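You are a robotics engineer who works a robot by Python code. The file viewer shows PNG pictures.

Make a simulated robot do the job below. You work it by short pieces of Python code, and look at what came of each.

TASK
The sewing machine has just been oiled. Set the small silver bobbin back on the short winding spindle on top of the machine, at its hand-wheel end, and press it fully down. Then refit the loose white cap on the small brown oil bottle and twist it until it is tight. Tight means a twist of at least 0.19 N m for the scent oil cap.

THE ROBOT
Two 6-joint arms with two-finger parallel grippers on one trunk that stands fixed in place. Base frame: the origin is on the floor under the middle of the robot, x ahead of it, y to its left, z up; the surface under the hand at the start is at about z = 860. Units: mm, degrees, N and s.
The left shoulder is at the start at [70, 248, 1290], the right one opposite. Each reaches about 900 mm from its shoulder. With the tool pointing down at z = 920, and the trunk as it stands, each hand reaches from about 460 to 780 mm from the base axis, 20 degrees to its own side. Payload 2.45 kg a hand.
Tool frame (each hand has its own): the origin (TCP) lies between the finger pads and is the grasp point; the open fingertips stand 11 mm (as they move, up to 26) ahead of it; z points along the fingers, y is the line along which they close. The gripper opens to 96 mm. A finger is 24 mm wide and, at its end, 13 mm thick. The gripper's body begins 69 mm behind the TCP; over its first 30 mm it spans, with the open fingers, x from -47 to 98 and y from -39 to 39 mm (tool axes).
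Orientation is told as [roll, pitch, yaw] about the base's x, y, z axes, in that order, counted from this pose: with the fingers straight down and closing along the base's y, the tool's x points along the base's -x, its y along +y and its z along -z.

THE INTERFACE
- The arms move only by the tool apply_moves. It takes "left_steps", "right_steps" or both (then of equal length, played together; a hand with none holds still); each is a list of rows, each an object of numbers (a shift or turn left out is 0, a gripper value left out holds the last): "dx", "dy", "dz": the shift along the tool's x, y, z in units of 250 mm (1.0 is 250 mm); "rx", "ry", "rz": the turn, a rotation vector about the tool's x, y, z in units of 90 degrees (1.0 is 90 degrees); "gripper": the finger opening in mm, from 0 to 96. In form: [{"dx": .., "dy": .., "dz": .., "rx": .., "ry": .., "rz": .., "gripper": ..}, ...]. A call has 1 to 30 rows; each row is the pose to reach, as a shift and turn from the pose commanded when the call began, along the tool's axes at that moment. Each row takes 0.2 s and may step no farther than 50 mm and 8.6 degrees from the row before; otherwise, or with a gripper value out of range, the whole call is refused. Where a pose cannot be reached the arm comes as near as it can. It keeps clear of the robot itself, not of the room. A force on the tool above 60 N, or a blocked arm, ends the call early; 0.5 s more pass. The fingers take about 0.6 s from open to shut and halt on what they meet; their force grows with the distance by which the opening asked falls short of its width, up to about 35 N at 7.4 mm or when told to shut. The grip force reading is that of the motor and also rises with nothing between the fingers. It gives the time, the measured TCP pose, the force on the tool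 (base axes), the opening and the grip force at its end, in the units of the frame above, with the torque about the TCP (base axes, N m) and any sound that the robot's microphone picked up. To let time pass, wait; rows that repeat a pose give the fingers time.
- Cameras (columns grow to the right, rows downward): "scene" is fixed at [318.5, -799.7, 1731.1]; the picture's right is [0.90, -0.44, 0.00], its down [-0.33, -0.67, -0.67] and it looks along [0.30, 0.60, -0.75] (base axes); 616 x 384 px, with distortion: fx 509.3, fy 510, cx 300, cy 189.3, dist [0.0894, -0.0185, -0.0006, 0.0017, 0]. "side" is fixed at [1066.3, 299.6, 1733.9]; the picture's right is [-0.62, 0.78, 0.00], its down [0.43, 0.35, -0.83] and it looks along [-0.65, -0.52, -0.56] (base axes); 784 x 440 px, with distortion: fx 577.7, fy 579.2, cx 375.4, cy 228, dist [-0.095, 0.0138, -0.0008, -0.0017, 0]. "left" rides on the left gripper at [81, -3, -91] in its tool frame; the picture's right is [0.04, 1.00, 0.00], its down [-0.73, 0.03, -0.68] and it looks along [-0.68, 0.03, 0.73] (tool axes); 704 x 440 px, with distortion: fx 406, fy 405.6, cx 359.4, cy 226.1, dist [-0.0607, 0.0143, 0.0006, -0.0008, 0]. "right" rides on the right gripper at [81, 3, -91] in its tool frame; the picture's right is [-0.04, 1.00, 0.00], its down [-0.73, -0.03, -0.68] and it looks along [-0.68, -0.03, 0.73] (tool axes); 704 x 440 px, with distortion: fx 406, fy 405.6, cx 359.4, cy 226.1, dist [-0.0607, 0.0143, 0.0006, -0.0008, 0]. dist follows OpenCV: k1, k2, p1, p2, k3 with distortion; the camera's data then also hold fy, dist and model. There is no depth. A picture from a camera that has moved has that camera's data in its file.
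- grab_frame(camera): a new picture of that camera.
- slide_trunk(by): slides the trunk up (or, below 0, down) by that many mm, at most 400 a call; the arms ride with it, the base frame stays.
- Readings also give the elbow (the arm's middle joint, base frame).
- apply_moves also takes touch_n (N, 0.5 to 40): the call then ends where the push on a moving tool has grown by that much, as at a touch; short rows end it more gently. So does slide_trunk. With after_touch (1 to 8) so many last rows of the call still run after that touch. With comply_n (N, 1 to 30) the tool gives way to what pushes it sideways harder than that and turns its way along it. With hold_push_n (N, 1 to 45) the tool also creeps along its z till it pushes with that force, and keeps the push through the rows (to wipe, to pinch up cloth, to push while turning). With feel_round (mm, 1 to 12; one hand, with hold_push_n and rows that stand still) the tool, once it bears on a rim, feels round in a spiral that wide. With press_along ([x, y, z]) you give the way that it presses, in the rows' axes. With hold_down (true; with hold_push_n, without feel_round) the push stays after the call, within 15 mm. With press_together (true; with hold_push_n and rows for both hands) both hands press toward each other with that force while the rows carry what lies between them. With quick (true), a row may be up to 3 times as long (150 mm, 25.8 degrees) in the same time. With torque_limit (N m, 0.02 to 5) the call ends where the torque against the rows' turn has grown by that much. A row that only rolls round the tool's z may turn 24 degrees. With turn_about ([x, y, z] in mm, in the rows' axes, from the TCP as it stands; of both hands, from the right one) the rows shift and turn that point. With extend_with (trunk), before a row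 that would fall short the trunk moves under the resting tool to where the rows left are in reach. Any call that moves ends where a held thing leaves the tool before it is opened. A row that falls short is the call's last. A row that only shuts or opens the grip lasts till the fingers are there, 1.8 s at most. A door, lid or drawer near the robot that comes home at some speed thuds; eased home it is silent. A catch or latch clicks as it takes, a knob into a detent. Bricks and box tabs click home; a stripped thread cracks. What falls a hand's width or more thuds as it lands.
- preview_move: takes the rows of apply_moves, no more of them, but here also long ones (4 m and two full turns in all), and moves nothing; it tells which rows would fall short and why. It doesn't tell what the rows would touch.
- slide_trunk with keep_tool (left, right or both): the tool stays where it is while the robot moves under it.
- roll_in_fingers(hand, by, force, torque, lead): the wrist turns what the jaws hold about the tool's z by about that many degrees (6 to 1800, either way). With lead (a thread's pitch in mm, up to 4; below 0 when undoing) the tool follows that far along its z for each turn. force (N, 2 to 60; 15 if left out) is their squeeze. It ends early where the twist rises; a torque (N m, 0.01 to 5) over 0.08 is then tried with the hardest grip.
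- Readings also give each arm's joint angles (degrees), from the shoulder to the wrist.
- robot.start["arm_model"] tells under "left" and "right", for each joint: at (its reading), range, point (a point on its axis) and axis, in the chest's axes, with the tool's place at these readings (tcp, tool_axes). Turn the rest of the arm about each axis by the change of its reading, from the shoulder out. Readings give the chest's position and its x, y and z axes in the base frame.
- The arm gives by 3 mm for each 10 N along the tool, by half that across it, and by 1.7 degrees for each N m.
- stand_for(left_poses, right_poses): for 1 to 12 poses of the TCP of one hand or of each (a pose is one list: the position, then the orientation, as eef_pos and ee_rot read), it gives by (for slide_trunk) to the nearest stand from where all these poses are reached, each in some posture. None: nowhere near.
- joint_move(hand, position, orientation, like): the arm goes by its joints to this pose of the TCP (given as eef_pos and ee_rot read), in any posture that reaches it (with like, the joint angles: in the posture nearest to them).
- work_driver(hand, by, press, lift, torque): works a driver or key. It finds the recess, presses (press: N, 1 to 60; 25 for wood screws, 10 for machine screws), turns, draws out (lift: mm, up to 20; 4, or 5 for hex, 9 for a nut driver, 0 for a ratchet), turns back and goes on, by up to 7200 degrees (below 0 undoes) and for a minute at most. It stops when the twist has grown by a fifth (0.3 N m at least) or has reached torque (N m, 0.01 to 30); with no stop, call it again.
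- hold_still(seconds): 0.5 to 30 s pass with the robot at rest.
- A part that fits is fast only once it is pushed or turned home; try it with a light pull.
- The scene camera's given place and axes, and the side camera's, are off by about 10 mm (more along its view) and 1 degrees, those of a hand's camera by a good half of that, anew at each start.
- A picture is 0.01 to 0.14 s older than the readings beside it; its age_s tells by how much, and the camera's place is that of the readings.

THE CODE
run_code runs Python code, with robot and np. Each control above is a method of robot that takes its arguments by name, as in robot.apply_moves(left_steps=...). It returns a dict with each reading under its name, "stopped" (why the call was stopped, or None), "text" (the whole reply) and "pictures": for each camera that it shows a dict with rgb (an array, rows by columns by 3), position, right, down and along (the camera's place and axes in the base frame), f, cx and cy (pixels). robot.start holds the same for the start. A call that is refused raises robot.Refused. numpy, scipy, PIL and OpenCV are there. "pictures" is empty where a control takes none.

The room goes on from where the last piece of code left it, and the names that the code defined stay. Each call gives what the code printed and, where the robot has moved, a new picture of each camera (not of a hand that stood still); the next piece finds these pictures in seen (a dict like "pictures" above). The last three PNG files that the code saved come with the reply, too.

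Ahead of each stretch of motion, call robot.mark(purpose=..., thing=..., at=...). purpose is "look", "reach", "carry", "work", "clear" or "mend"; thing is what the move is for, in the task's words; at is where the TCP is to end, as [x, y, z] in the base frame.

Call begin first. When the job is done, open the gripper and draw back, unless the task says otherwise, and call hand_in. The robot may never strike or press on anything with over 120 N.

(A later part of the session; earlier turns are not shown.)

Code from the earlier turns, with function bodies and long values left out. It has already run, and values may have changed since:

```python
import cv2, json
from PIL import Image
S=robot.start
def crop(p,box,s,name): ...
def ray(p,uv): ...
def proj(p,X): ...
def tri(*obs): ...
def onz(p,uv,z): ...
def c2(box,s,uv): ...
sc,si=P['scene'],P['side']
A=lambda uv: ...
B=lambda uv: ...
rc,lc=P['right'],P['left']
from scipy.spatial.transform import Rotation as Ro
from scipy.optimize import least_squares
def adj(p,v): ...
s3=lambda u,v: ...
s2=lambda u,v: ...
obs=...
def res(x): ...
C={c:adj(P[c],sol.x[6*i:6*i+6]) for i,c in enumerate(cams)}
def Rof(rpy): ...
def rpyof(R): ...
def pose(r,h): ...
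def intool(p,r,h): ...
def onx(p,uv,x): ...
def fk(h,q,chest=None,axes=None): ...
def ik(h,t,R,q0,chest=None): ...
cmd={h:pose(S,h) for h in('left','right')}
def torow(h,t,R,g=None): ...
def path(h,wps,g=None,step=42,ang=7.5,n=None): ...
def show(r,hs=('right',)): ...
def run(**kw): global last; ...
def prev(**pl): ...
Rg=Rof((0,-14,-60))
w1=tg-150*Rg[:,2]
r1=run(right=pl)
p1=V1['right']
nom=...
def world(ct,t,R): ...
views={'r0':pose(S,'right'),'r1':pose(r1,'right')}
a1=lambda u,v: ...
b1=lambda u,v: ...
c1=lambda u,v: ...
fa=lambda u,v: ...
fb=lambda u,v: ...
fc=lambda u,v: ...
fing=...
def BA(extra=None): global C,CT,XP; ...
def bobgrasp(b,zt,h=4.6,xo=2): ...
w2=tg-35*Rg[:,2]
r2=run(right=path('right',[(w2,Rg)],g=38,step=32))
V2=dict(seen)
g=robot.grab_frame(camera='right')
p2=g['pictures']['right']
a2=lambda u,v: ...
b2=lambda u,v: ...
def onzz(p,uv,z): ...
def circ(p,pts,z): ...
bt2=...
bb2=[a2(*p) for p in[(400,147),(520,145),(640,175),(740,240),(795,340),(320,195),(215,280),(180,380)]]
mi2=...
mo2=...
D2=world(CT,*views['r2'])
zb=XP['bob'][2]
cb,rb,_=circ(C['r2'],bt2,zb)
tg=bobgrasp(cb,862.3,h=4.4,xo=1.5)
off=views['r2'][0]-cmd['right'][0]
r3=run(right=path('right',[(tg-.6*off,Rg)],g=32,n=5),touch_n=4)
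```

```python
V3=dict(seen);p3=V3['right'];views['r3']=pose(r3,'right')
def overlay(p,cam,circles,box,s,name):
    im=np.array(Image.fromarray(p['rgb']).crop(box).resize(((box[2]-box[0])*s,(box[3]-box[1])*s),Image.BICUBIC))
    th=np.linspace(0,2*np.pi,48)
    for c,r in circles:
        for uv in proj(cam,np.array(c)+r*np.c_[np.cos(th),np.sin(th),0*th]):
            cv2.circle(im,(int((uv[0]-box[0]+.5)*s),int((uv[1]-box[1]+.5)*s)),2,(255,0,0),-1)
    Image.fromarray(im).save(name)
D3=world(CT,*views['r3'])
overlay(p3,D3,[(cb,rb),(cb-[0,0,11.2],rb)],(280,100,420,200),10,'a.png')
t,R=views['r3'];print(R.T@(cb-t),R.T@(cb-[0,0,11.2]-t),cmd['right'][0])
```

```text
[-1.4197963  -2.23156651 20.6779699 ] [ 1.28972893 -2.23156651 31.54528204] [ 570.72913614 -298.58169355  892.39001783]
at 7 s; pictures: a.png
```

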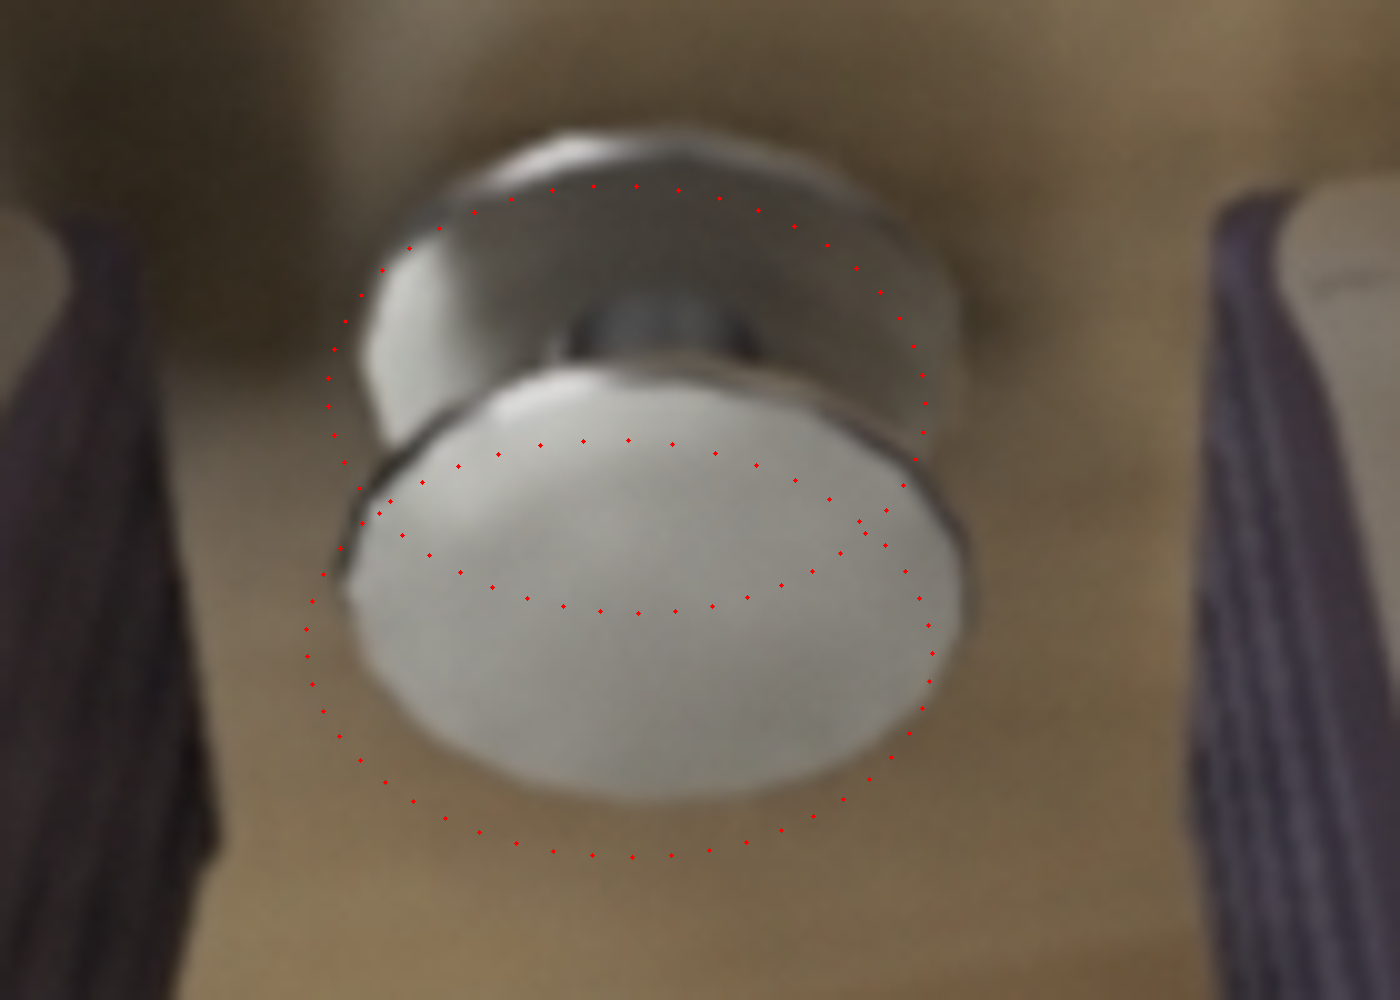

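```python
def best(r,p,c=None,h='right'):
    t,R=pose(r,h);tc=np.array(p['position'])-R@nom[h]['position']
    print('read',t,'cam',tc.round(1),'cmd',None if c is None else np.round(c,1))
    return ((t+tc)/2 if c is None else (t+tc+c)/3),R
views={'r0':best(S,rc),'r1':best(r1,p1,w1),'r2':best(r2,p2,w2),'r3':best(r3,p3,cmd['right'][0])}
import inspect
a3=lambda u,v:c2((280,100),10,(u,v))
bt3=[a3(*p) for p in[(345,590),(365,665),(435,740),(530,785),(640,802),(760,793),(870,750),(940,675),(965,600),(950,535),(890,460),(800,408),(690,385),(570,388),(470,420),(385,495)]]
bt1=[a1(*p) for p in[(1234,185),(1436,185),(1335,88),(1335,278)]]
D3=world(CT,*views['r3']);obs['bob']['r3']=proj(D3,circ(D3,bt3,873)[0])
def BA(extra=None,sp=.6):
    global C,CT,XP
    names=list(obs);vs=list(views);nf=len(fing);k1=27+nf;k0=k1+6*len(vs)
    def cams(x):
        ct=adj(nom['right'],x[12:18]);D={'scene':adj(sc,x[:6]),'side':adj(si,x[6:12])}
        for i,v in enumerate(vs):
            e=x[k1+6*i:k1+6+6*i];t,R=views[v][0]+e[:3],Ro.from_rotvec(np.radians(e[3:])).as_matrix()@views[v][1];D[v]=world(ct,t,R);D[v]['pose']=(t,R)
        return ct,D
    x0=np.zeros(k0);x0[18:27]=[11,11,41,0,0,15,9,48,0];x0[27:k1]=20
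    _,D=cams(x0);X0=[tri(*[(D[c],uv) for c,uv in obs[n].items()])[0] for n in names]
    def res(x):
        ct,D=cams(x);r=[]
        for i,k in enumerate((1,1,.55)): r+=list(x[6*i:6*i+3]/(8*k))+list(x[6*i+3:6*i+6]/(.7*k))
        for i in range(len(vs)): r+=list(x[k1+6*i:k1+3+6*i]/sp)+list(x[k1+3+6*i:k1+6+6*i]/.12)
        X=dict(zip(names,x[k0:].reshape(-1,3)))
        for n in names:
            for c,uv in obs[n].items(): r+=list((proj(D[c],X[n])-uv)/(1.5 if n.startswith('cl') else .5))
        r.append((X['tc'][2]-860)/3)
        a,ab,Lp,d1,d2,xk,yk,zk,_=x[18:27];r+=[(x[27]-10.8)/.6,x[26]]
        for (w,F),zt in zip(fing,x[27:k1]):
            for k,(xx,dy,zz) in dict(tn=(a,d1,zt),tf=(-a,d1,zt),bn=(ab,d2,zt-Lp),bf=(-ab,d2,zt-Lp),kn=(xk,yk,zt-zk)).items():
                if k in F:
                    for sgn,uv in zip((-1,1),F[k]): r+=list((proj(ct,[xx,sgn*(w/2+dy),zz])-uv)/1.2)
        if extra: r+=extra(X,ct,D)
        return np.array(r)
    s=least_squares(res,np.r_[x0,np.ravel(X0)],loss='soft_l1',f_scale=2)
    CT,D=cams(s.x);C.update(D);XP=dict(zip(names,s.x[k0:].reshape(-1,3)))
    sd=np.sqrt(np.diag(np.linalg.pinv(s.jac.T@s.jac)))
    print('cost',s.cost,'\n',s.x[:18].reshape(3,6).round(2),'\nsd hand',sd[12:18].round(2),'pad',s.x[18:k1].round(1))
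    for i,n in enumerate(names):print(n,XP[n].round(1),sd[k0+3*i:k0+3*i+3].round(1))
    return s
def rad(D,pts,X): return np.mean([np.linalg.norm(onzz(D,uv,X[2])-X) for uv in pts])
def ex(X,ct,D):
    a,b,c=[rad(D[v],p,X['bob']) for v,p in(('r1',bt1),('r2',bt2[::2]),('r3',bt3[::2]))]
    return [(a-b)/.1,(b-c)/.06]
s=BA(ex);t,R=C['r3']['pose'];print(t,R.T@(XP['bob']-t),rad(C['r3'],bt3,XP['bob']))
```

```text
read [ 563.9 -248.1 1323.9] cam [ 564.2 -246.2 1322.7] cmd None
read [ 546.6 -265.5 1034.1] cam [ 545.2 -264.9 1032.8] cmd [ 546.8 -266.3 1034.8]
read [ 567.2 -294.8  923. ] cam [ 567.7 -292.2  921.4] cmd [ 567.6 -292.1  924.1]
read [ 571.1 -296.8  893.6] cam [ 571.5 -295.2  893.1] cmd [ 570.7 -298.6  892.4]
cost 18.400211767275458 
 [[-6.39  6.05 -2.    0.18  0.66  0.42]
 [ 3.21  4.46  0.85 -0.14 -0.53 -0.2 ]
 [-7.45  3.04  2.56  0.23 -0.18 -0.7 ]] 
sd hand [0.45 0.35 0.84 0.12 0.16 0.14] pad [11.8 11.6 42.5  0.4  1.9 13.2 13.2 46.8 -0.  10.6 25.  25.5]
mouth [ 502.8 -294.1  933.7] [0.5 0.9 1. ]
cap [ 480.  -407.   873.1] [0.7 1.3 1.3]
bob [ 573.  -302.8  871.6] [0.6 0.9 1.3]
tc [ 301.  -309.3  857.1] [1.5 1.7 2. ]
disk [ 663.7 -536.5 1112.8] [1.1 1.8 1.5]
pin [ 773.4 -447.4 1170.1] [1.7 2.1 1.8]
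shelf [ 667.2 -593.4 1354.9] [2.2 3.1 2. ]
cl1 [769.4 110.  872.9] [ 9.8 13.6 18.7]
cl2 [975.5 -90.3 870.4] [ 9.1  5.3 11. ]
btn [ 612.2 -491.9  974. ] [0.9 1.4 1.1]
mark [ 610.4 -475.6 1054.5] [0.8 1.3 1.1]
[ 570.87880945 -296.85855545  893.75300063] [-0.65469099 -1.14306263 22.97276791] 10.090959644280105
at 7 s; pictures: none, as the robot has not moved
```

```python
u=Rg[:,0].copy();u[2]=0;u/=np.linalg.norm(u)
t4=cmd['right'][0]+[0,0,-3.7]-1.1*Rg[:,1]-1.0*u
robot.mark(purpose='reach',thing='small silver bobbin',at=t4.round().tolist())
r4=run(right=[(t4,Rg,29),(t4,Rg,24),(t4,Rg,0)])
```

```text
t: 8.2
left_eef_pos: [563.9, 248.2, 1322.2]
left_ee_rot: [0.0, 0.1, 0.0]
left_contact_force: [0.2, -0.3, -0.1]
left_mean force: [0.11, -0.03, -0.27]
left_moment: [0.05, 0.03, 0.01]
left_width: 95.9
left_finger_force: 0.1
left_joint angles: [155.0, 0.0, 0.0, 86.7, 0.0, -68.2, 0.0]
left_elbow: [254.2, 247.9, 1615.1]
right_eef_pos: [569.1, -298.4, 890.5]
right_ee_rot: [-0.3, -13.8, -60.1]
right_contact_force: [-0.1, 0.0, -0.2]
right_mean force: [0.39, -0.08, -0.01]
right_moment: [0.05, -0.03, 0.0]
right_width: 20.2
right_finger_force: 35.2
right_joint angles: [109.7, 1.0, 0.0, 95.4, -61.0, -14.1, 118.5]
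right_elbow: [437.1, -255.0, 1386.3]
right joints allow a turn about the tool's z of: [50.0, -290.0]
trunk travel left (down, up): [-774.0, 66.0]
chest position: [4.5, 0.5, 1289.9]
chest axes: [[1.0, 0.0, -0.0042], [0.0, 1.0, 0.0001], [0.0042, -0.0001, 1.0]]
at 8 s; pictures: scene, right, side
```

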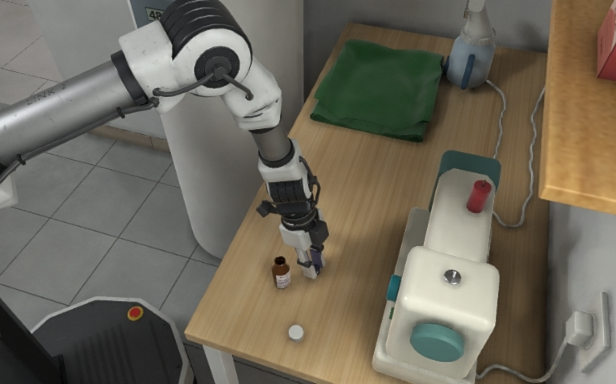

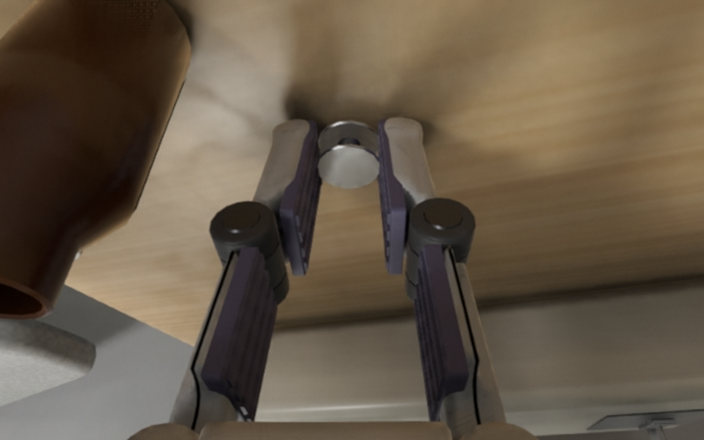

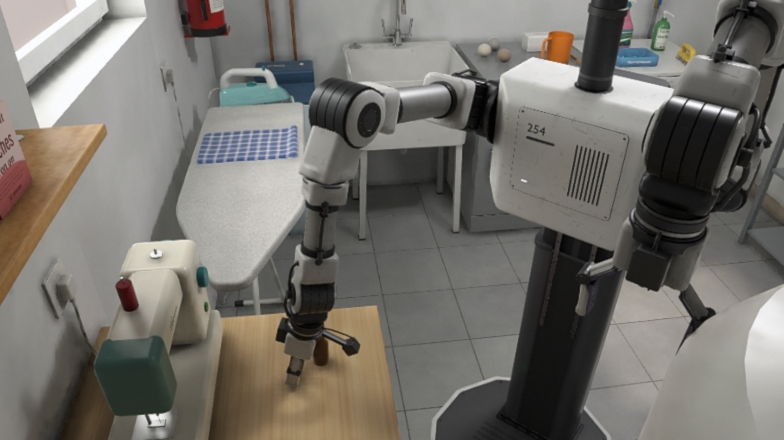

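```python
V4=dict(seen);p4=V4['right'];crop(p4,(280,100,420,200),10,'a.png')
disk=XP['disk'].copy();sh=XP['shelf'].copy()
print('spindle tip',tri((C['scene'],c2((430,260),16,(398,190))),(C['side'],c2((115,225),8,(318,190))),(C['r0'],c2((0,110),10,(210,436)))))
e1=np.array([1,1,0])/2**.5;e2=np.array([1,-1,0])/2**.5
def dshelf(p):
    d=p-sh;a=max(0,-d@e1);b=max(0,-d@e2);c=max(0,d[2],-22-d[2]);return np.linalg.norm([a,b,c])
Rs=Rof((0,-14,-45))
bb_t=np.array([2.,0,30.5])
hover=disk+[0,0,48]-e2*22-Rs@bb_t
t0=cmd['right'][0]
pl=path('right',[(t0+[0,0,70],Rg),(np.array([568,-345,1120]),Rof((0,-14,-55))),(np.array([600,-440,1192]),Rof((0,-14,-49))),(hover,Rs)],step=42)
q=r4['right_joint angles']
for t,R,_ in pl+[(disk+[0,0,20]-Rs@bb_t,Rs,0),(disk-Rs@bb_t,Rs,0)]:
    q,e=ik('right',t,R,q);pts=fk('right',q)[2]
    print(t.round(0),q.round(0),'shelf: wrist',round(dshelf(pts[5])),'flange',round(dshelf(pts[6])))
print('wrist px',proj(C['side'],pose(S,'right')[0]+[0,0,206]),np.linalg.norm(pose(S,'right')[0]+[0,0,206]-si['position']), (pose(S,'right')[0]+[0,0,206]-si['position'])@si['along'])
crop(si,(230,0,370,210),5,'b.png')
prev(right=pl)
```

```text
spindle tip (array([ 664.2, -536.5, 1125.3]), [0.3, 0.8, 0.5])
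[ 570. -300.  905.] [111.   1.   0.  96. -57. -15. 114.] shelf: wrist 396 flange 419
[ 571. -299.  929.] [115.   1.   0.  98. -53. -16. 110.] shelf: wrist 383 flange 404
[ 570. -300.  959.] [119.   1.   0. 100. -48. -17. 105.] shelf: wrist 368 flange 385
[ 569. -303.  994.] [124.   2.   0. 102. -44. -19.  99.] shelf: wrist 352 flange 365
[ 567. -309. 1032.] [129.   3.   0. 104. -40. -21.  92.] shelf: wrist 336 flange 344
[ 566. -320. 1071.] [134.   5.   0. 105. -37. -25.  86.] shelf: wrist 320 flange 322
[ 567. -338. 1109.] [139.   9.   0. 105. -37. -29.  81.] shelf: wrist 302 flange 298
[ 572. -364. 1143.] [142.  13.   0. 103. -37. -35.  75.] shelf: wrist 279 flange 270
[ 581. -394. 1170.] [144.  17.   0.  98. -38. -40.  68.] shelf: wrist 252 flange 239
[ 594. -426. 1188.] [145.  21.   0.  93. -38. -44.  62.] shelf: wrist 223 flange 207
[ 608. -456. 1195.] [143.  24.   0.  87. -37. -47.  55.] shelf: wrist 193 flange 176
[ 623. -482. 1195.] [141.  26.   0.  81. -35. -49.  50.] shelf: wrist 165 flange 147
[ 635. -503. 1193.] [138.  27.   0.  75. -34. -51.  45.] shelf: wrist 142 flange 124
[ 644. -517. 1191.] [136.  28.   0.  71. -32. -52.  41.] shelf: wrist 126 flange 107
[ 660. -533. 1163.] [130.  28.   0.  66. -30. -51.  38.] shelf: wrist 99 flange 88
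[ 660. -533. 1143.] [129.  28.   0.  66. -30. -49.  38.] shelf: wrist 98 flange 95
wrist px [282.85964266  35.97065882] 770.7120409076272 723.72244
every row is in reach
at 8 s; pictures: scene, side, a.png, b.png
```

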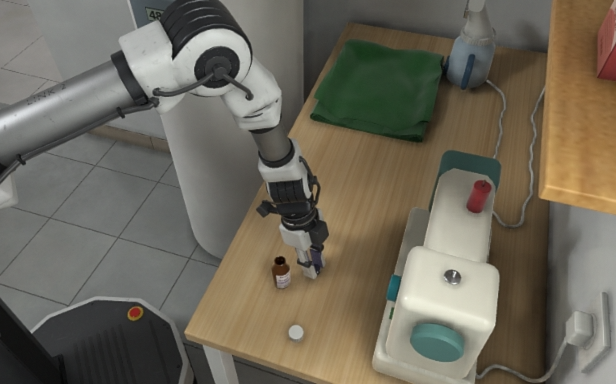

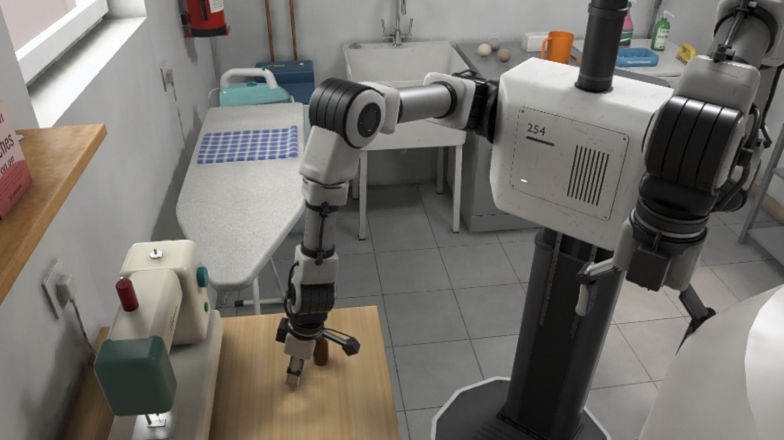

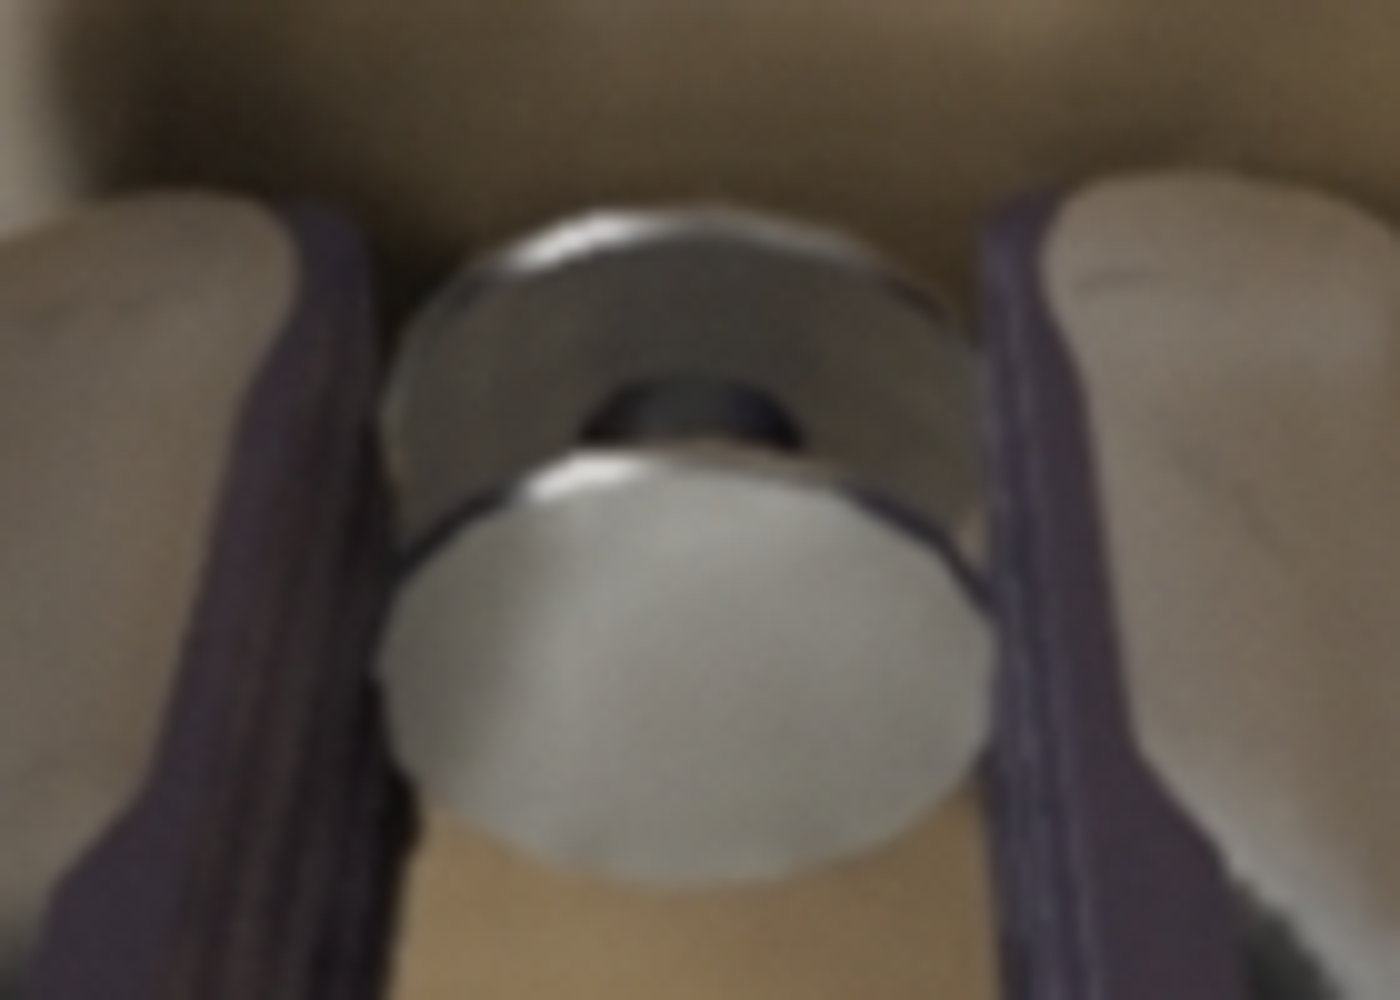

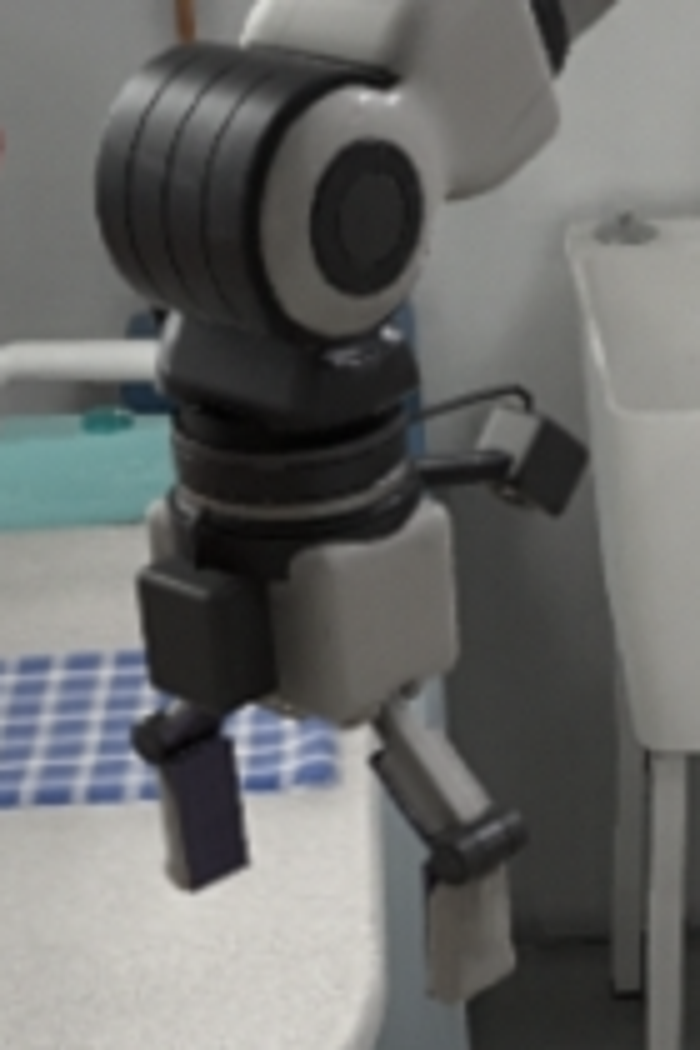

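```python
bt4=[a3(*p) for p in[(376,665),(395,745),(470,825),(560,868),(680,886),(790,875),(900,832),(975,760),(997,680),(985,615),(920,543),(830,493),(720,470),(600,473),(505,503),(415,578)]]
views['r4']=best(r4,p4,t4)
robot.mark(purpose='carry',thing='small silver bobbin',at=(disk-Rs@bb_t).round().tolist())
r5=run(right=pl)
```

```text
read [ 569.1 -298.4  890.5] cam [ 569.6 -297.3  889.2] cmd [ 570.3 -300.   888.7]
t: 12.1
left_eef_pos: [562.3, 246.3, 1321.1]
left_ee_rot: [0.1, 0.1, 0.0]
left_contact_force: [0.6, 0.1, 1.0]
left_moment: [0.0, 0.0, 0.01]
left_width: 95.9
left_finger_force: 0.2
left_joint angles: [154.9, 0.0, 0.0, 86.6, 0.0, -68.2, 0.0]
left_elbow: [254.2, 247.9, 1615.1]
right_eef_pos: [643.6, -517.2, 1190.9]
right_ee_rot: [0.1, -14.1, -44.9]
right_contact_force: [-0.3, -0.4, -0.5]
right_moment: [0.03, 0.0, -0.03]
right_width: 20.2
right_finger_force: 34.7
right_joint angles: [137.3, 27.9, 0.0, 73.1, -33.4, -51.4, 42.0]
right_elbow: [320.7, -423.0, 1515.5]
right joints allow a turn about the tool's z of: [130.0, -210.0]
trunk travel left (down, up): [-774.0, 66.0]
chest position: [5.7, -1.4, 1289.0]
chest axes: [[1.0, 0.0, -0.0042], [0.0, 1.0, 0.0012], [0.0042, -0.0012, 1.0]]
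at 12 s; pictures: scene, right, side
```

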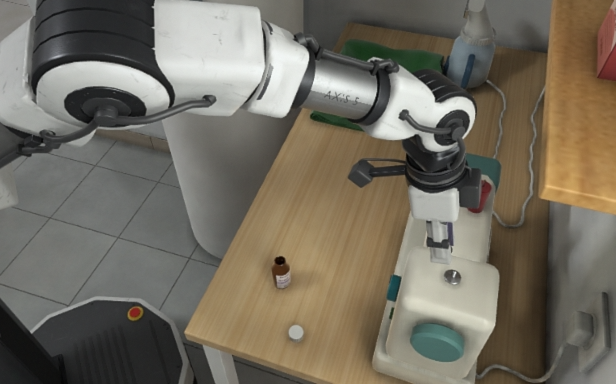

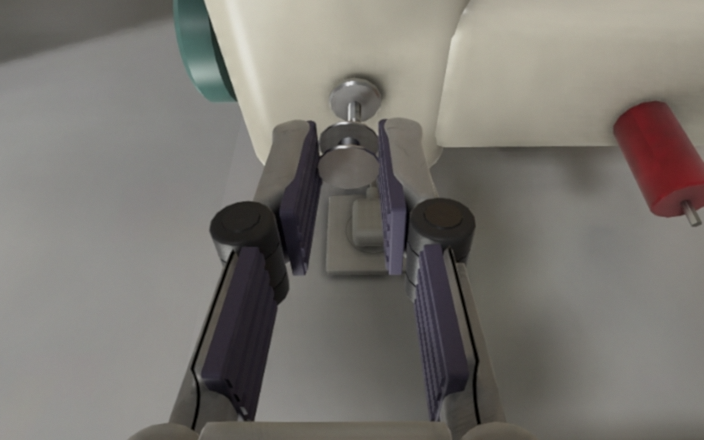

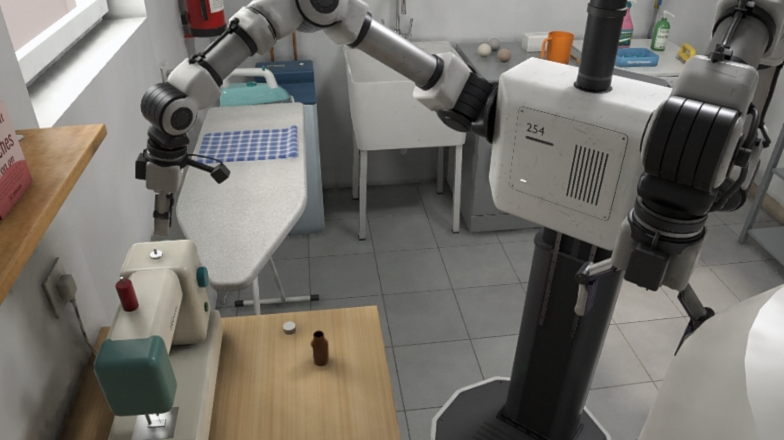

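```python
V5=dict(seen);p5=V5['right'];crop(p5,(305,70,400,195),10,'a.png');crop(p5,(660,180,704,240),12,'b.png');crop(V5['side'],(135,205,190,270),14,'c.png')
views['r5']=best(r5,p5,cmd['right'][0])
```

```text
read [ 643.6 -517.2 1190.9] cam [ 643.7 -515.2 1189.7] cmd [ 644.3 -517.1 1190.9]
at 12 s; pictures: a.png, b.png, c.png
```

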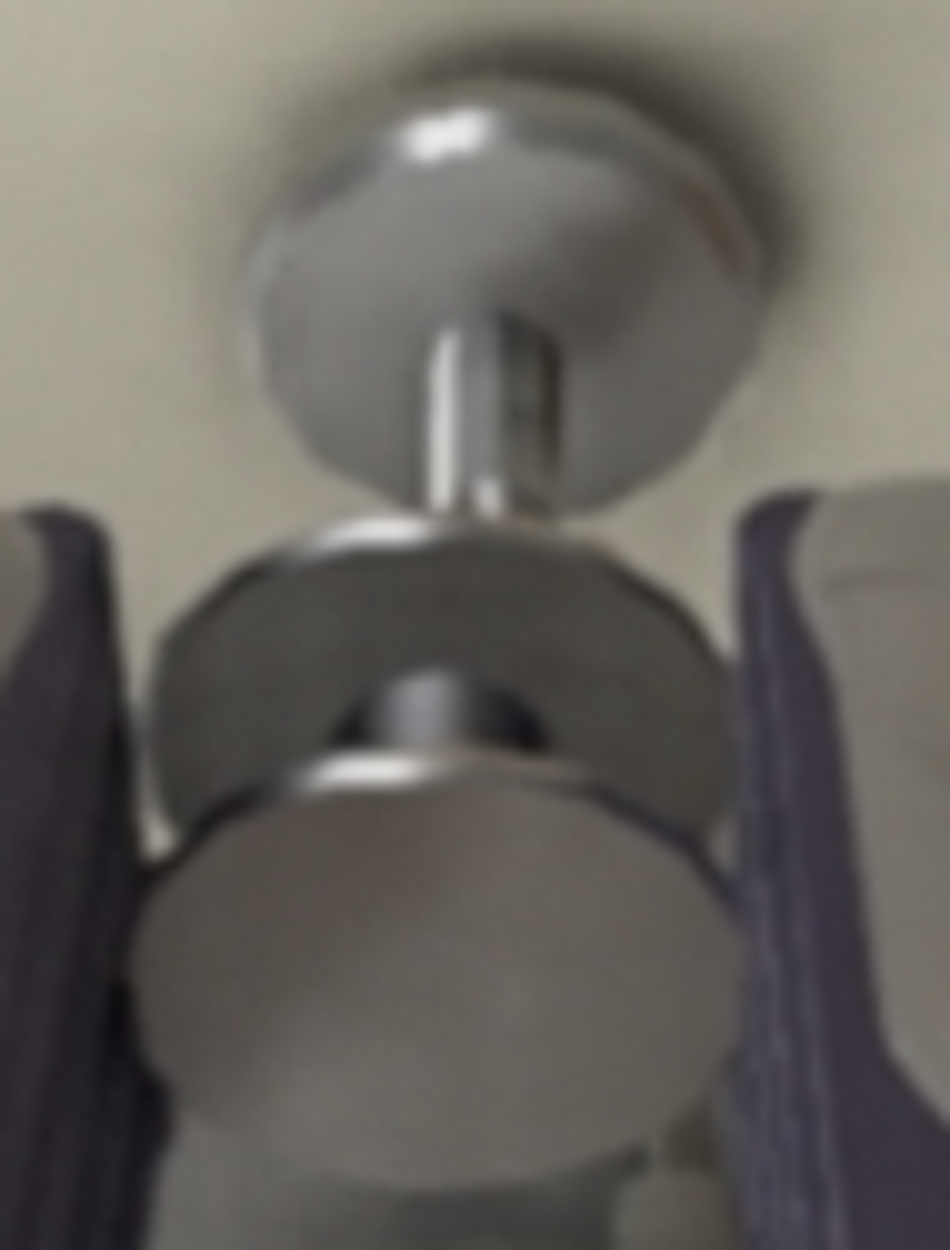

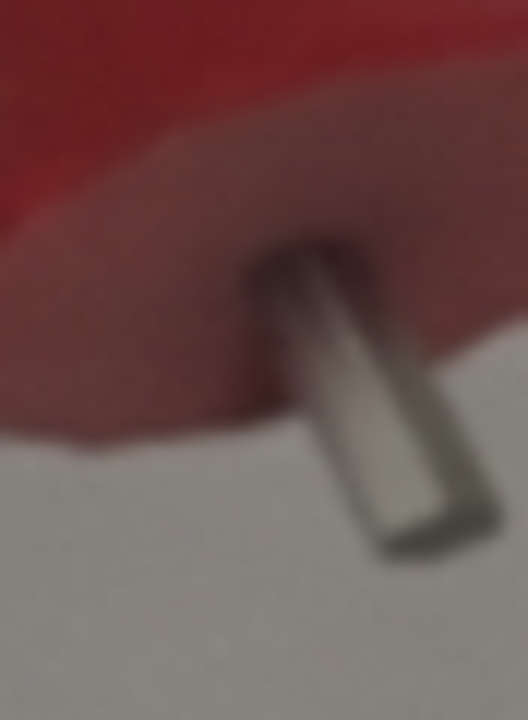

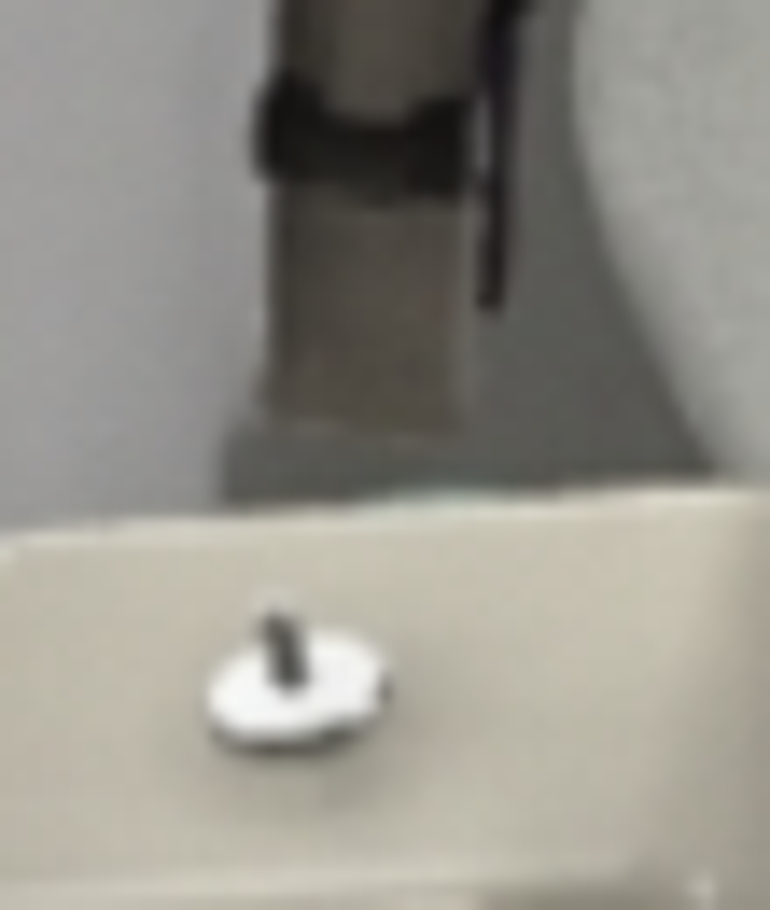

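```python
cbias=np.array([.07,1.63,-1.18])
def best(r,p,c=None,h='right'):
    t,R=pose(r,h);tc=np.array(p['position'])-R@nom[h]['position']-cbias
    print('read',t,'cam',tc.round(1),'cmd',None if c is None else np.round(c,1))
    return ((t+tc)/2 if c is None else (t+tc+c)/3),R
views={'r0':best(S,rc),'r1':best(r1,p1,w1),'r2':best(r2,p2,w2),'r3':best(r3,p3,np.array([570.7,-298.6,892.4])),'r4':best(r4,p4,t4),'r5':best(r5,p5,cmd['right'][0])}
a5=lambda u,v:c2((305,70),10,(u,v))
dk5=[a5(*p) for p in[(255,320),(275,410),(330,475),(400,512),(590,512),(680,455),(740,370),(757,300),(725,225),(640,160),(520,135),(400,152),(300,225)]]
D5=world(CT,*views['r5']);cd=circ(D5,dk5,1112.8);print(cd);obs['disk']['r5']=proj(D5,cd[0]);print((obs['disk']['r5']-[305,70]+.5)*10)
obs['pin']['r5']=c2((660,180),12,(440,532))
def ex(X,ct,D):
    a,b,c=[rad(D[v],p,X['bob']) for v,p in(('r1',bt1),('r2',bt2[::2]),('r3',bt3[::2]))]
    t,R=D['r5']['pose']
    e=proj(D['side'],t+R@[0,21,25])-c2((135,205),14,(357,425))
    return [(a-b)/.1,(b-c)/.06,e[0]/.6,e[1]/1.2]
s=BA(ex);print(s.fun[-4:])
t,R=C['r4']['pose'];rb=rad(C['r3'],bt3,XP['bob'])
for dz in(-1,0,1,2):
    c,r_,sd=circ(C['r4'],bt4,XP['bob'][2]+dz);print(dz,R.T@(c-t),r_,rb)
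t,R=C['r5']['pose'];print(t,R.T@(XP['disk']-t),rad(C['r5'],dk5,XP['disk']))
```

```text
read [ 563.9 -248.1 1323.9] cam [ 564.2 -247.8 1323.8] cmd None
read [ 546.6 -265.5 1034.1] cam [ 545.1 -266.6 1034. ] cmd [ 546.8 -266.3 1034.8]
read [ 567.2 -294.8  923. ] cam [ 567.6 -293.9  922.6] cmd [ 567.6 -292.1  924.1]
read [ 571.1 -296.8  893.6] cam [ 571.4 -296.9  894.3] cmd [ 570.7 -298.6  892.4]
read [ 569.1 -298.4  890.5] cam [ 569.5 -299.   890.3] cmd [ 570.3 -300.   888.7]
read [ 643.6 -517.2 1190.9] cam [ 643.7 -516.8 1190.8] cmd [ 644.3 -517.1 1190.9]
(array([ 665.92212658, -537.41814119, 1112.8       ]), np.float64(11.25055838192935), np.float64(0.28022328422690396))
[502.66482473 339.26625302]
cost 19.967657937572625 
 [[-4.41  5.23  0.16  0.14  0.77  0.47]
 [ 3.5   3.87  3.86 -0.03 -0.53 -0.13]
 [-7.41  2.83  2.52  0.2  -0.17 -0.81]] 
sd hand [0.44 0.3  0.81 0.11 0.15 0.12] pad [11.8 11.6 42.5  0.4  1.9 13.2 13.2 46.9  0.  10.7 25.  25.6]
mouth [ 502.8 -294.7  934.1] [0.5 0.9 1. ]
cap [ 480.3 -407.8  873.4] [0.7 1.1 1.3]
bob [ 573.2 -303.4  871.9] [0.6 0.9 1.2]
tc [ 301.  -310.   857.5] [1.3 1.6 1.9]
disk [ 664.8 -537.  1113.4] [0.8 0.9 1.1]
pin [ 774.2 -448.5 1171.1] [1.2 0.9 1. ]
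shelf [ 668.5 -594.1 1356. ] [1.7 2.  1.6]
cl1 [770.4 112.2 870.2] [ 9.7 13.2 18.3]
cl2 [977.5 -89.1 868.4] [ 9.   5.1 10.9]
btn [ 613.  -492.6  974.4] [0.7 0.9 1. ]
mark [ 611.1 -476.3 1054.9] [0.7 1.  1. ]
[0.28800249 1.26462718 0.14588017 0.21163269]
-1 [-1.88321706 -0.05641019 19.9946476 ] 10.084114906843995 10.106619184169663
0 [-1.01887339  0.01098973 18.75225078] 9.968622950092987 10.106619184169663
1 [-0.15452973  0.07838966 17.50985396] 9.853130993342068 10.106619184169663
2 [ 0.70981394  0.14578958 16.26745714] 9.737639036591043 10.106619184169663
[ 643.27211431 -517.133598   1190.71087389] [-9.56748202  1.01950431 82.09135347] 11.19023414049806
at 12 s; pictures: none, as the robot has not moved
```

```python
bb_t=np.array([1.1,0,30.6]);t,R=C['r5']['pose']
d=XP['disk']+[0,0,17.5]-(t+R@bb_t);t6=cmd['right'][0]+d;print(d,t6)
robot.mark(purpose='carry',thing='small silver bobbin',at=(t6-[0,0,17.5]).round().tolist())
r6=run(right=path('right',[(cmd['right'][0]+d*[.7,.7,.45],Rs),(t6,Rs)],n=5))
V6={k:robot.grab_frame(camera=k)['pictures'][k] for k in('right','side','scene')};p6=V6['right']
views['r6']=best(r6,p6,t6);D6=world(CT,*views['r6'])
overlay(p6,D6,[(XP['disk'],11.2)],(305,70,400,195),10,'a.png');crop(V6['side'],(135,205,190,270),14,'c.png')
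```

```text
[ 16.96930662 -15.38072223 -29.84627821] [ 661.22034413 -532.47938161 1161.02953492]
t: 14.2
left_eef_pos: [561.9, 246.5, 1321.2]
left_ee_rot: [0.1, 0.1, 0.0]
left_contact_force: [0.1, 0.0, -0.6]
left_moment: [0.0, 0.0, 0.01]
left_width: 95.9
left_finger_force: 0.0
left_joint angles: [155.0, 0.0, 0.0, 86.7, 0.0, -68.2, 0.0]
left_elbow: [254.2, 247.9, 1615.1]
right_eef_pos: [660.6, -532.3, 1162.8]
right_ee_rot: [0.1, -14.1, -44.9]
right_contact_force: [0.3, -0.1, -0.2]
right_moment: [-0.03, 0.0, -0.01]
right_width: 20.2
right_finger_force: 34.8
right_joint angles: [131.6, 28.3, 0.0, 67.5, -30.8, -50.4, 38.7]
right_elbow: [337.9, -425.6, 1487.0]
right joints allow a turn about the tool's z of: [130.0, -210.0]
trunk travel left (down, up): [-774.0, 66.0]
chest position: [5.6, -1.3, 1289.0]
chest axes: [[1.0, 0.0, -0.0041], [0.0, 1.0, 0.0011], [0.0041, -0.0011, 1.0]]
read [ 660.6 -532.3 1162.8] cam [ 658.9 -532.2 1162.7] cmd [ 661.2 -532.5 1161. ]
at 14 s; pictures: scene, right, side, a.png, c.png
```

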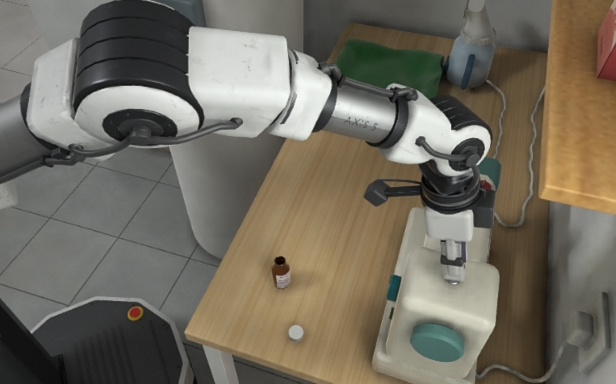

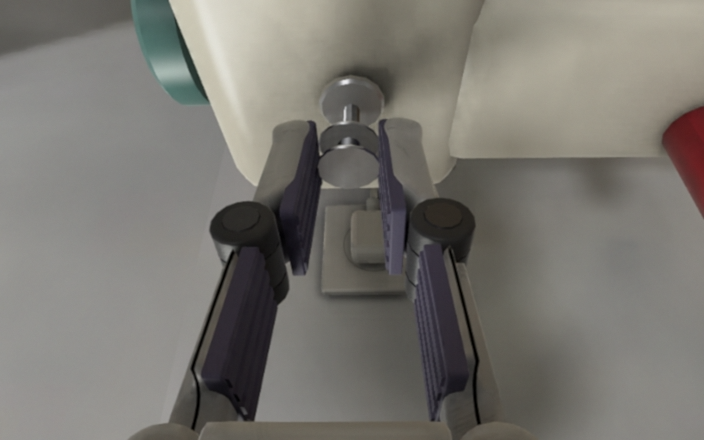

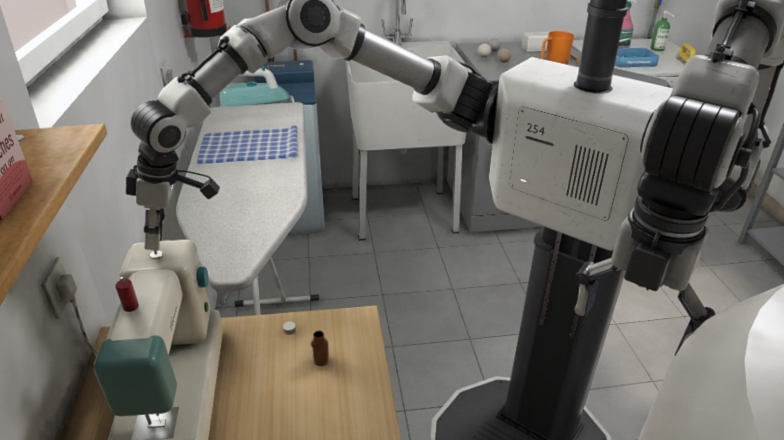

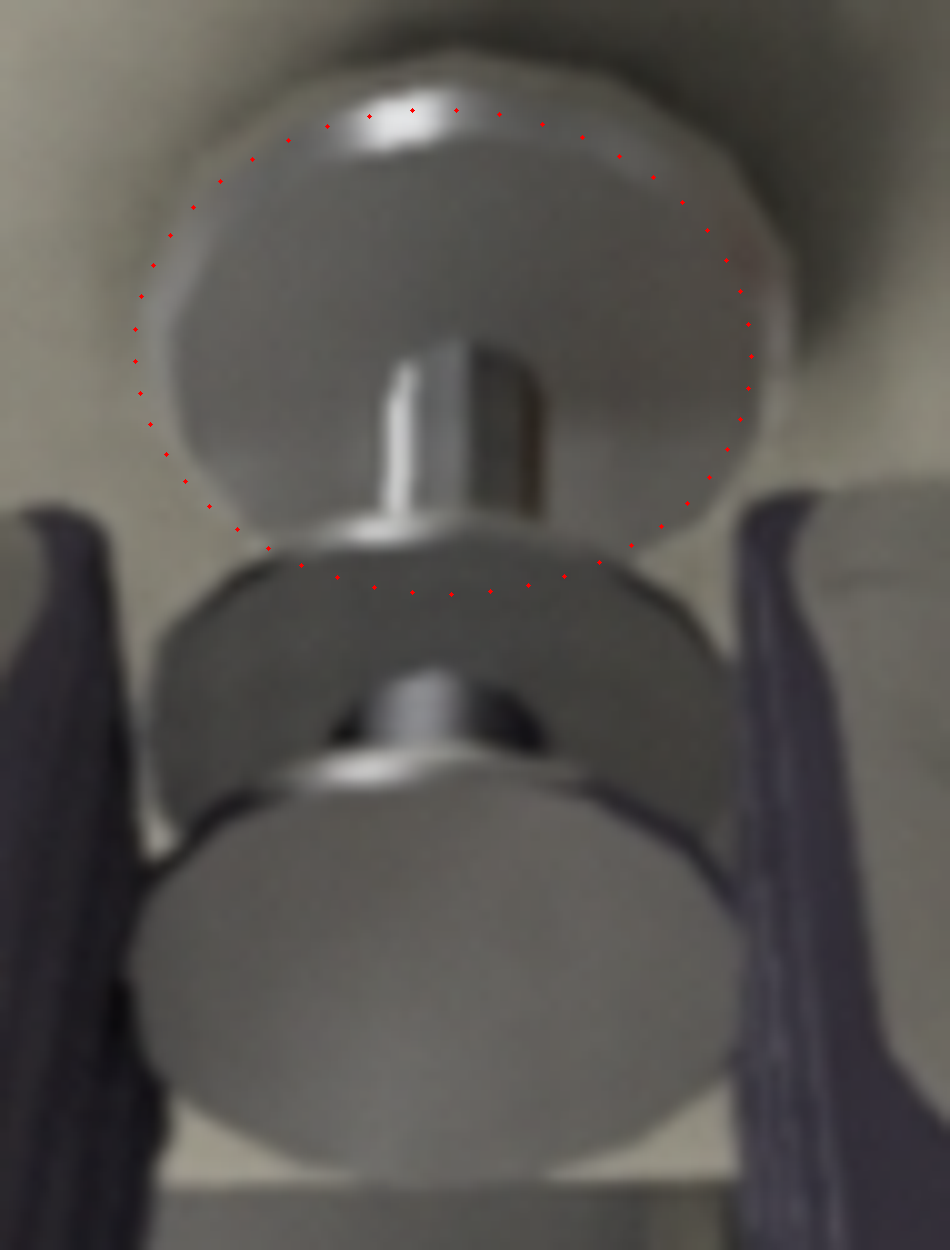

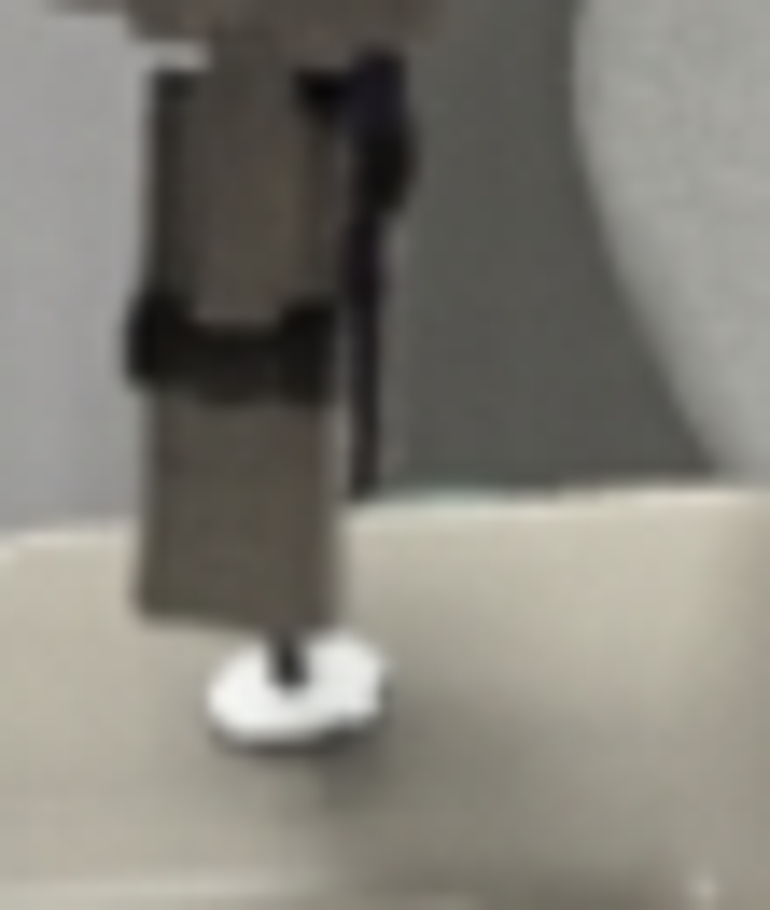

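```python
dk6=[a5(*p) for p in[(165,345),(185,455),(255,535),(640,548),(710,505),(757,420),(770,340),(740,250),(640,170),(490,135),(340,160),(220,245)]]
cd=circ(D6,dk6,XP['disk'][2]);print(cd);obs['disk']['r6']=proj(D6,cd[0]);print((obs['disk']['r6']-[305,70]+.5)*10)
obs['disk']['side']=c2((135,205),14,(296,684))
def ex(X,ct,D):
    a,b,c=[rad(D[v],p,X['bob']) for v,p in(('r1',bt1),('r2',bt2[::2]),('r3',bt3[::2]))]
    o=[(a-b)/.1,(b-c)/.06]
    for v,uv in(('r5',(360,425)),('r6',(237,625))):
        t,R=D[v]['pose'];e=proj(D['side'],t+R@[0,21,25])-c2((135,205),14,uv);o+=[e[0]/.5,e[1]/1.2]
    return o
s=BA(ex);print(s.fun[-4:])
t,R=C['r6']['pose'];d=XP['disk']-(t+R@bb_t);print(t,d,'along u',-d@e2,'along y',d@e1,rad(C['r6'],dk6,XP['disk']),rad(C['r5'],dk5,XP['disk']))
```

```text
(array([ 665.85471302, -536.86707492, 1113.41685031]), np.float64(10.933393105657338), np.float64(0.2575917193479814))
[467.52957523 380.51234745]
cost 20.931025206058237 
 [[-3.71  4.47  0.94  0.14  0.79  0.52]
 [ 4.13  3.8   4.16  0.02 -0.47 -0.07]
 [-7.44  2.74  2.54  0.18 -0.18 -0.86]] 
sd hand [0.43 0.29 0.8  0.1  0.15 0.11] pad [11.8 11.6 42.5  0.4  1.9 13.2 13.2 46.8 -0.  10.6 24.9 25.5]
mouth [ 502.9 -294.8  934.1] [0.5 0.8 1. ]
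cap [ 480.5 -407.9  873.3] [0.7 1.1 1.2]
bob [ 573.2 -303.4  871.9] [0.6 0.9 1.2]
tc [ 300.9 -310.3  857.6] [1.3 1.6 1.8]
disk [ 665.3 -537.  1113.3] [0.7 0.7 1. ]
pin [ 775.  -448.3 1171. ] [1.1 0.7 0.9]
shelf [ 669.7 -594.1 1355.9] [1.5 1.8 1.5]
cl1 [770.  112.2 870.7] [ 9.6 13.  18.2]
cl2 [977.7 -88.6 868.3] [ 9.   5.  10.8]
btn [ 613.4 -492.7  974.2] [0.6 0.8 1. ]
mark [ 611.4 -476.3 1054.9] [0.7 0.9 1. ]
[ 0.2152376   0.06643849 -0.53264719  0.0218409 ]
[ 659.71024552 -532.44874001 1162.11816723] [  1.07351134  -0.11857737 -18.85504793] along u -0.8429340126860544 along y 0.6752402851743485 10.937006183383511 11.204476343687713
at 14 s; pictures: none, as the robot has not moved
```

```python
t7=cmd['right'][0]+[.8,-.1,0]
robot.mark(purpose='carry',thing='small silver bobbin',at=(t7-[0,0,18]).round().tolist())
r7=run(right=[(t7-[0,0,z],Rs,None) for z in(2,4,6,8,10,12,14,16,18,19.5)],touch_n=3)
p7=robot.grab_frame(camera='right')['pictures']['right'];crop(p7,(305,70,400,195),10,'a.png')
```

```text
t: 16.8
left_eef_pos: [563.9, 247.3, 1322.4]
left_ee_rot: [0.1, 0.1, 0.0]
left_contact_force: [0.7, 0.2, -0.7]
left_moment: [0.03, -0.04, 0.01]
left_width: 95.9
left_finger_force: 0.1
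left_joint angles: [154.9, 0.1, 0.0, 86.6, -0.1, -68.2, 0.0]
left_elbow: [258.8, 249.5, 1618.7]
right_eef_pos: [660.5, -532.1, 1145.0]
right_ee_rot: [-0.2, -14.0, -44.9]
right_contact_force: [-2.7, -0.8, -1.7]
right_moment: [0.02, 0.1, 0.01]
right_width: 20.2
right_finger_force: 35.5
right_joint angles: [129.8, 28.2, 0.0, 67.6, -30.6, -48.9, 38.9]
right_elbow: [343.7, -424.9, 1478.9]
right joints allow a turn about the tool's z of: [130.0, -210.0]
trunk travel left (down, up): [-774.0, 66.0]
chest position: [5.1, -1.7, 1290.0]
chest axes: [[1.0, -0.0002, -0.0036], [0.0002, 1.0, 0.0013], [0.0036, -0.0013, 1.0]]
heard: snap
stopped in row 10 (right hand): the force on the tool changed by as much as was asked; the commanded pose now lies on the row's line, as far along as the tool got
at 17 s; pictures: scene, right, side, a.png
```

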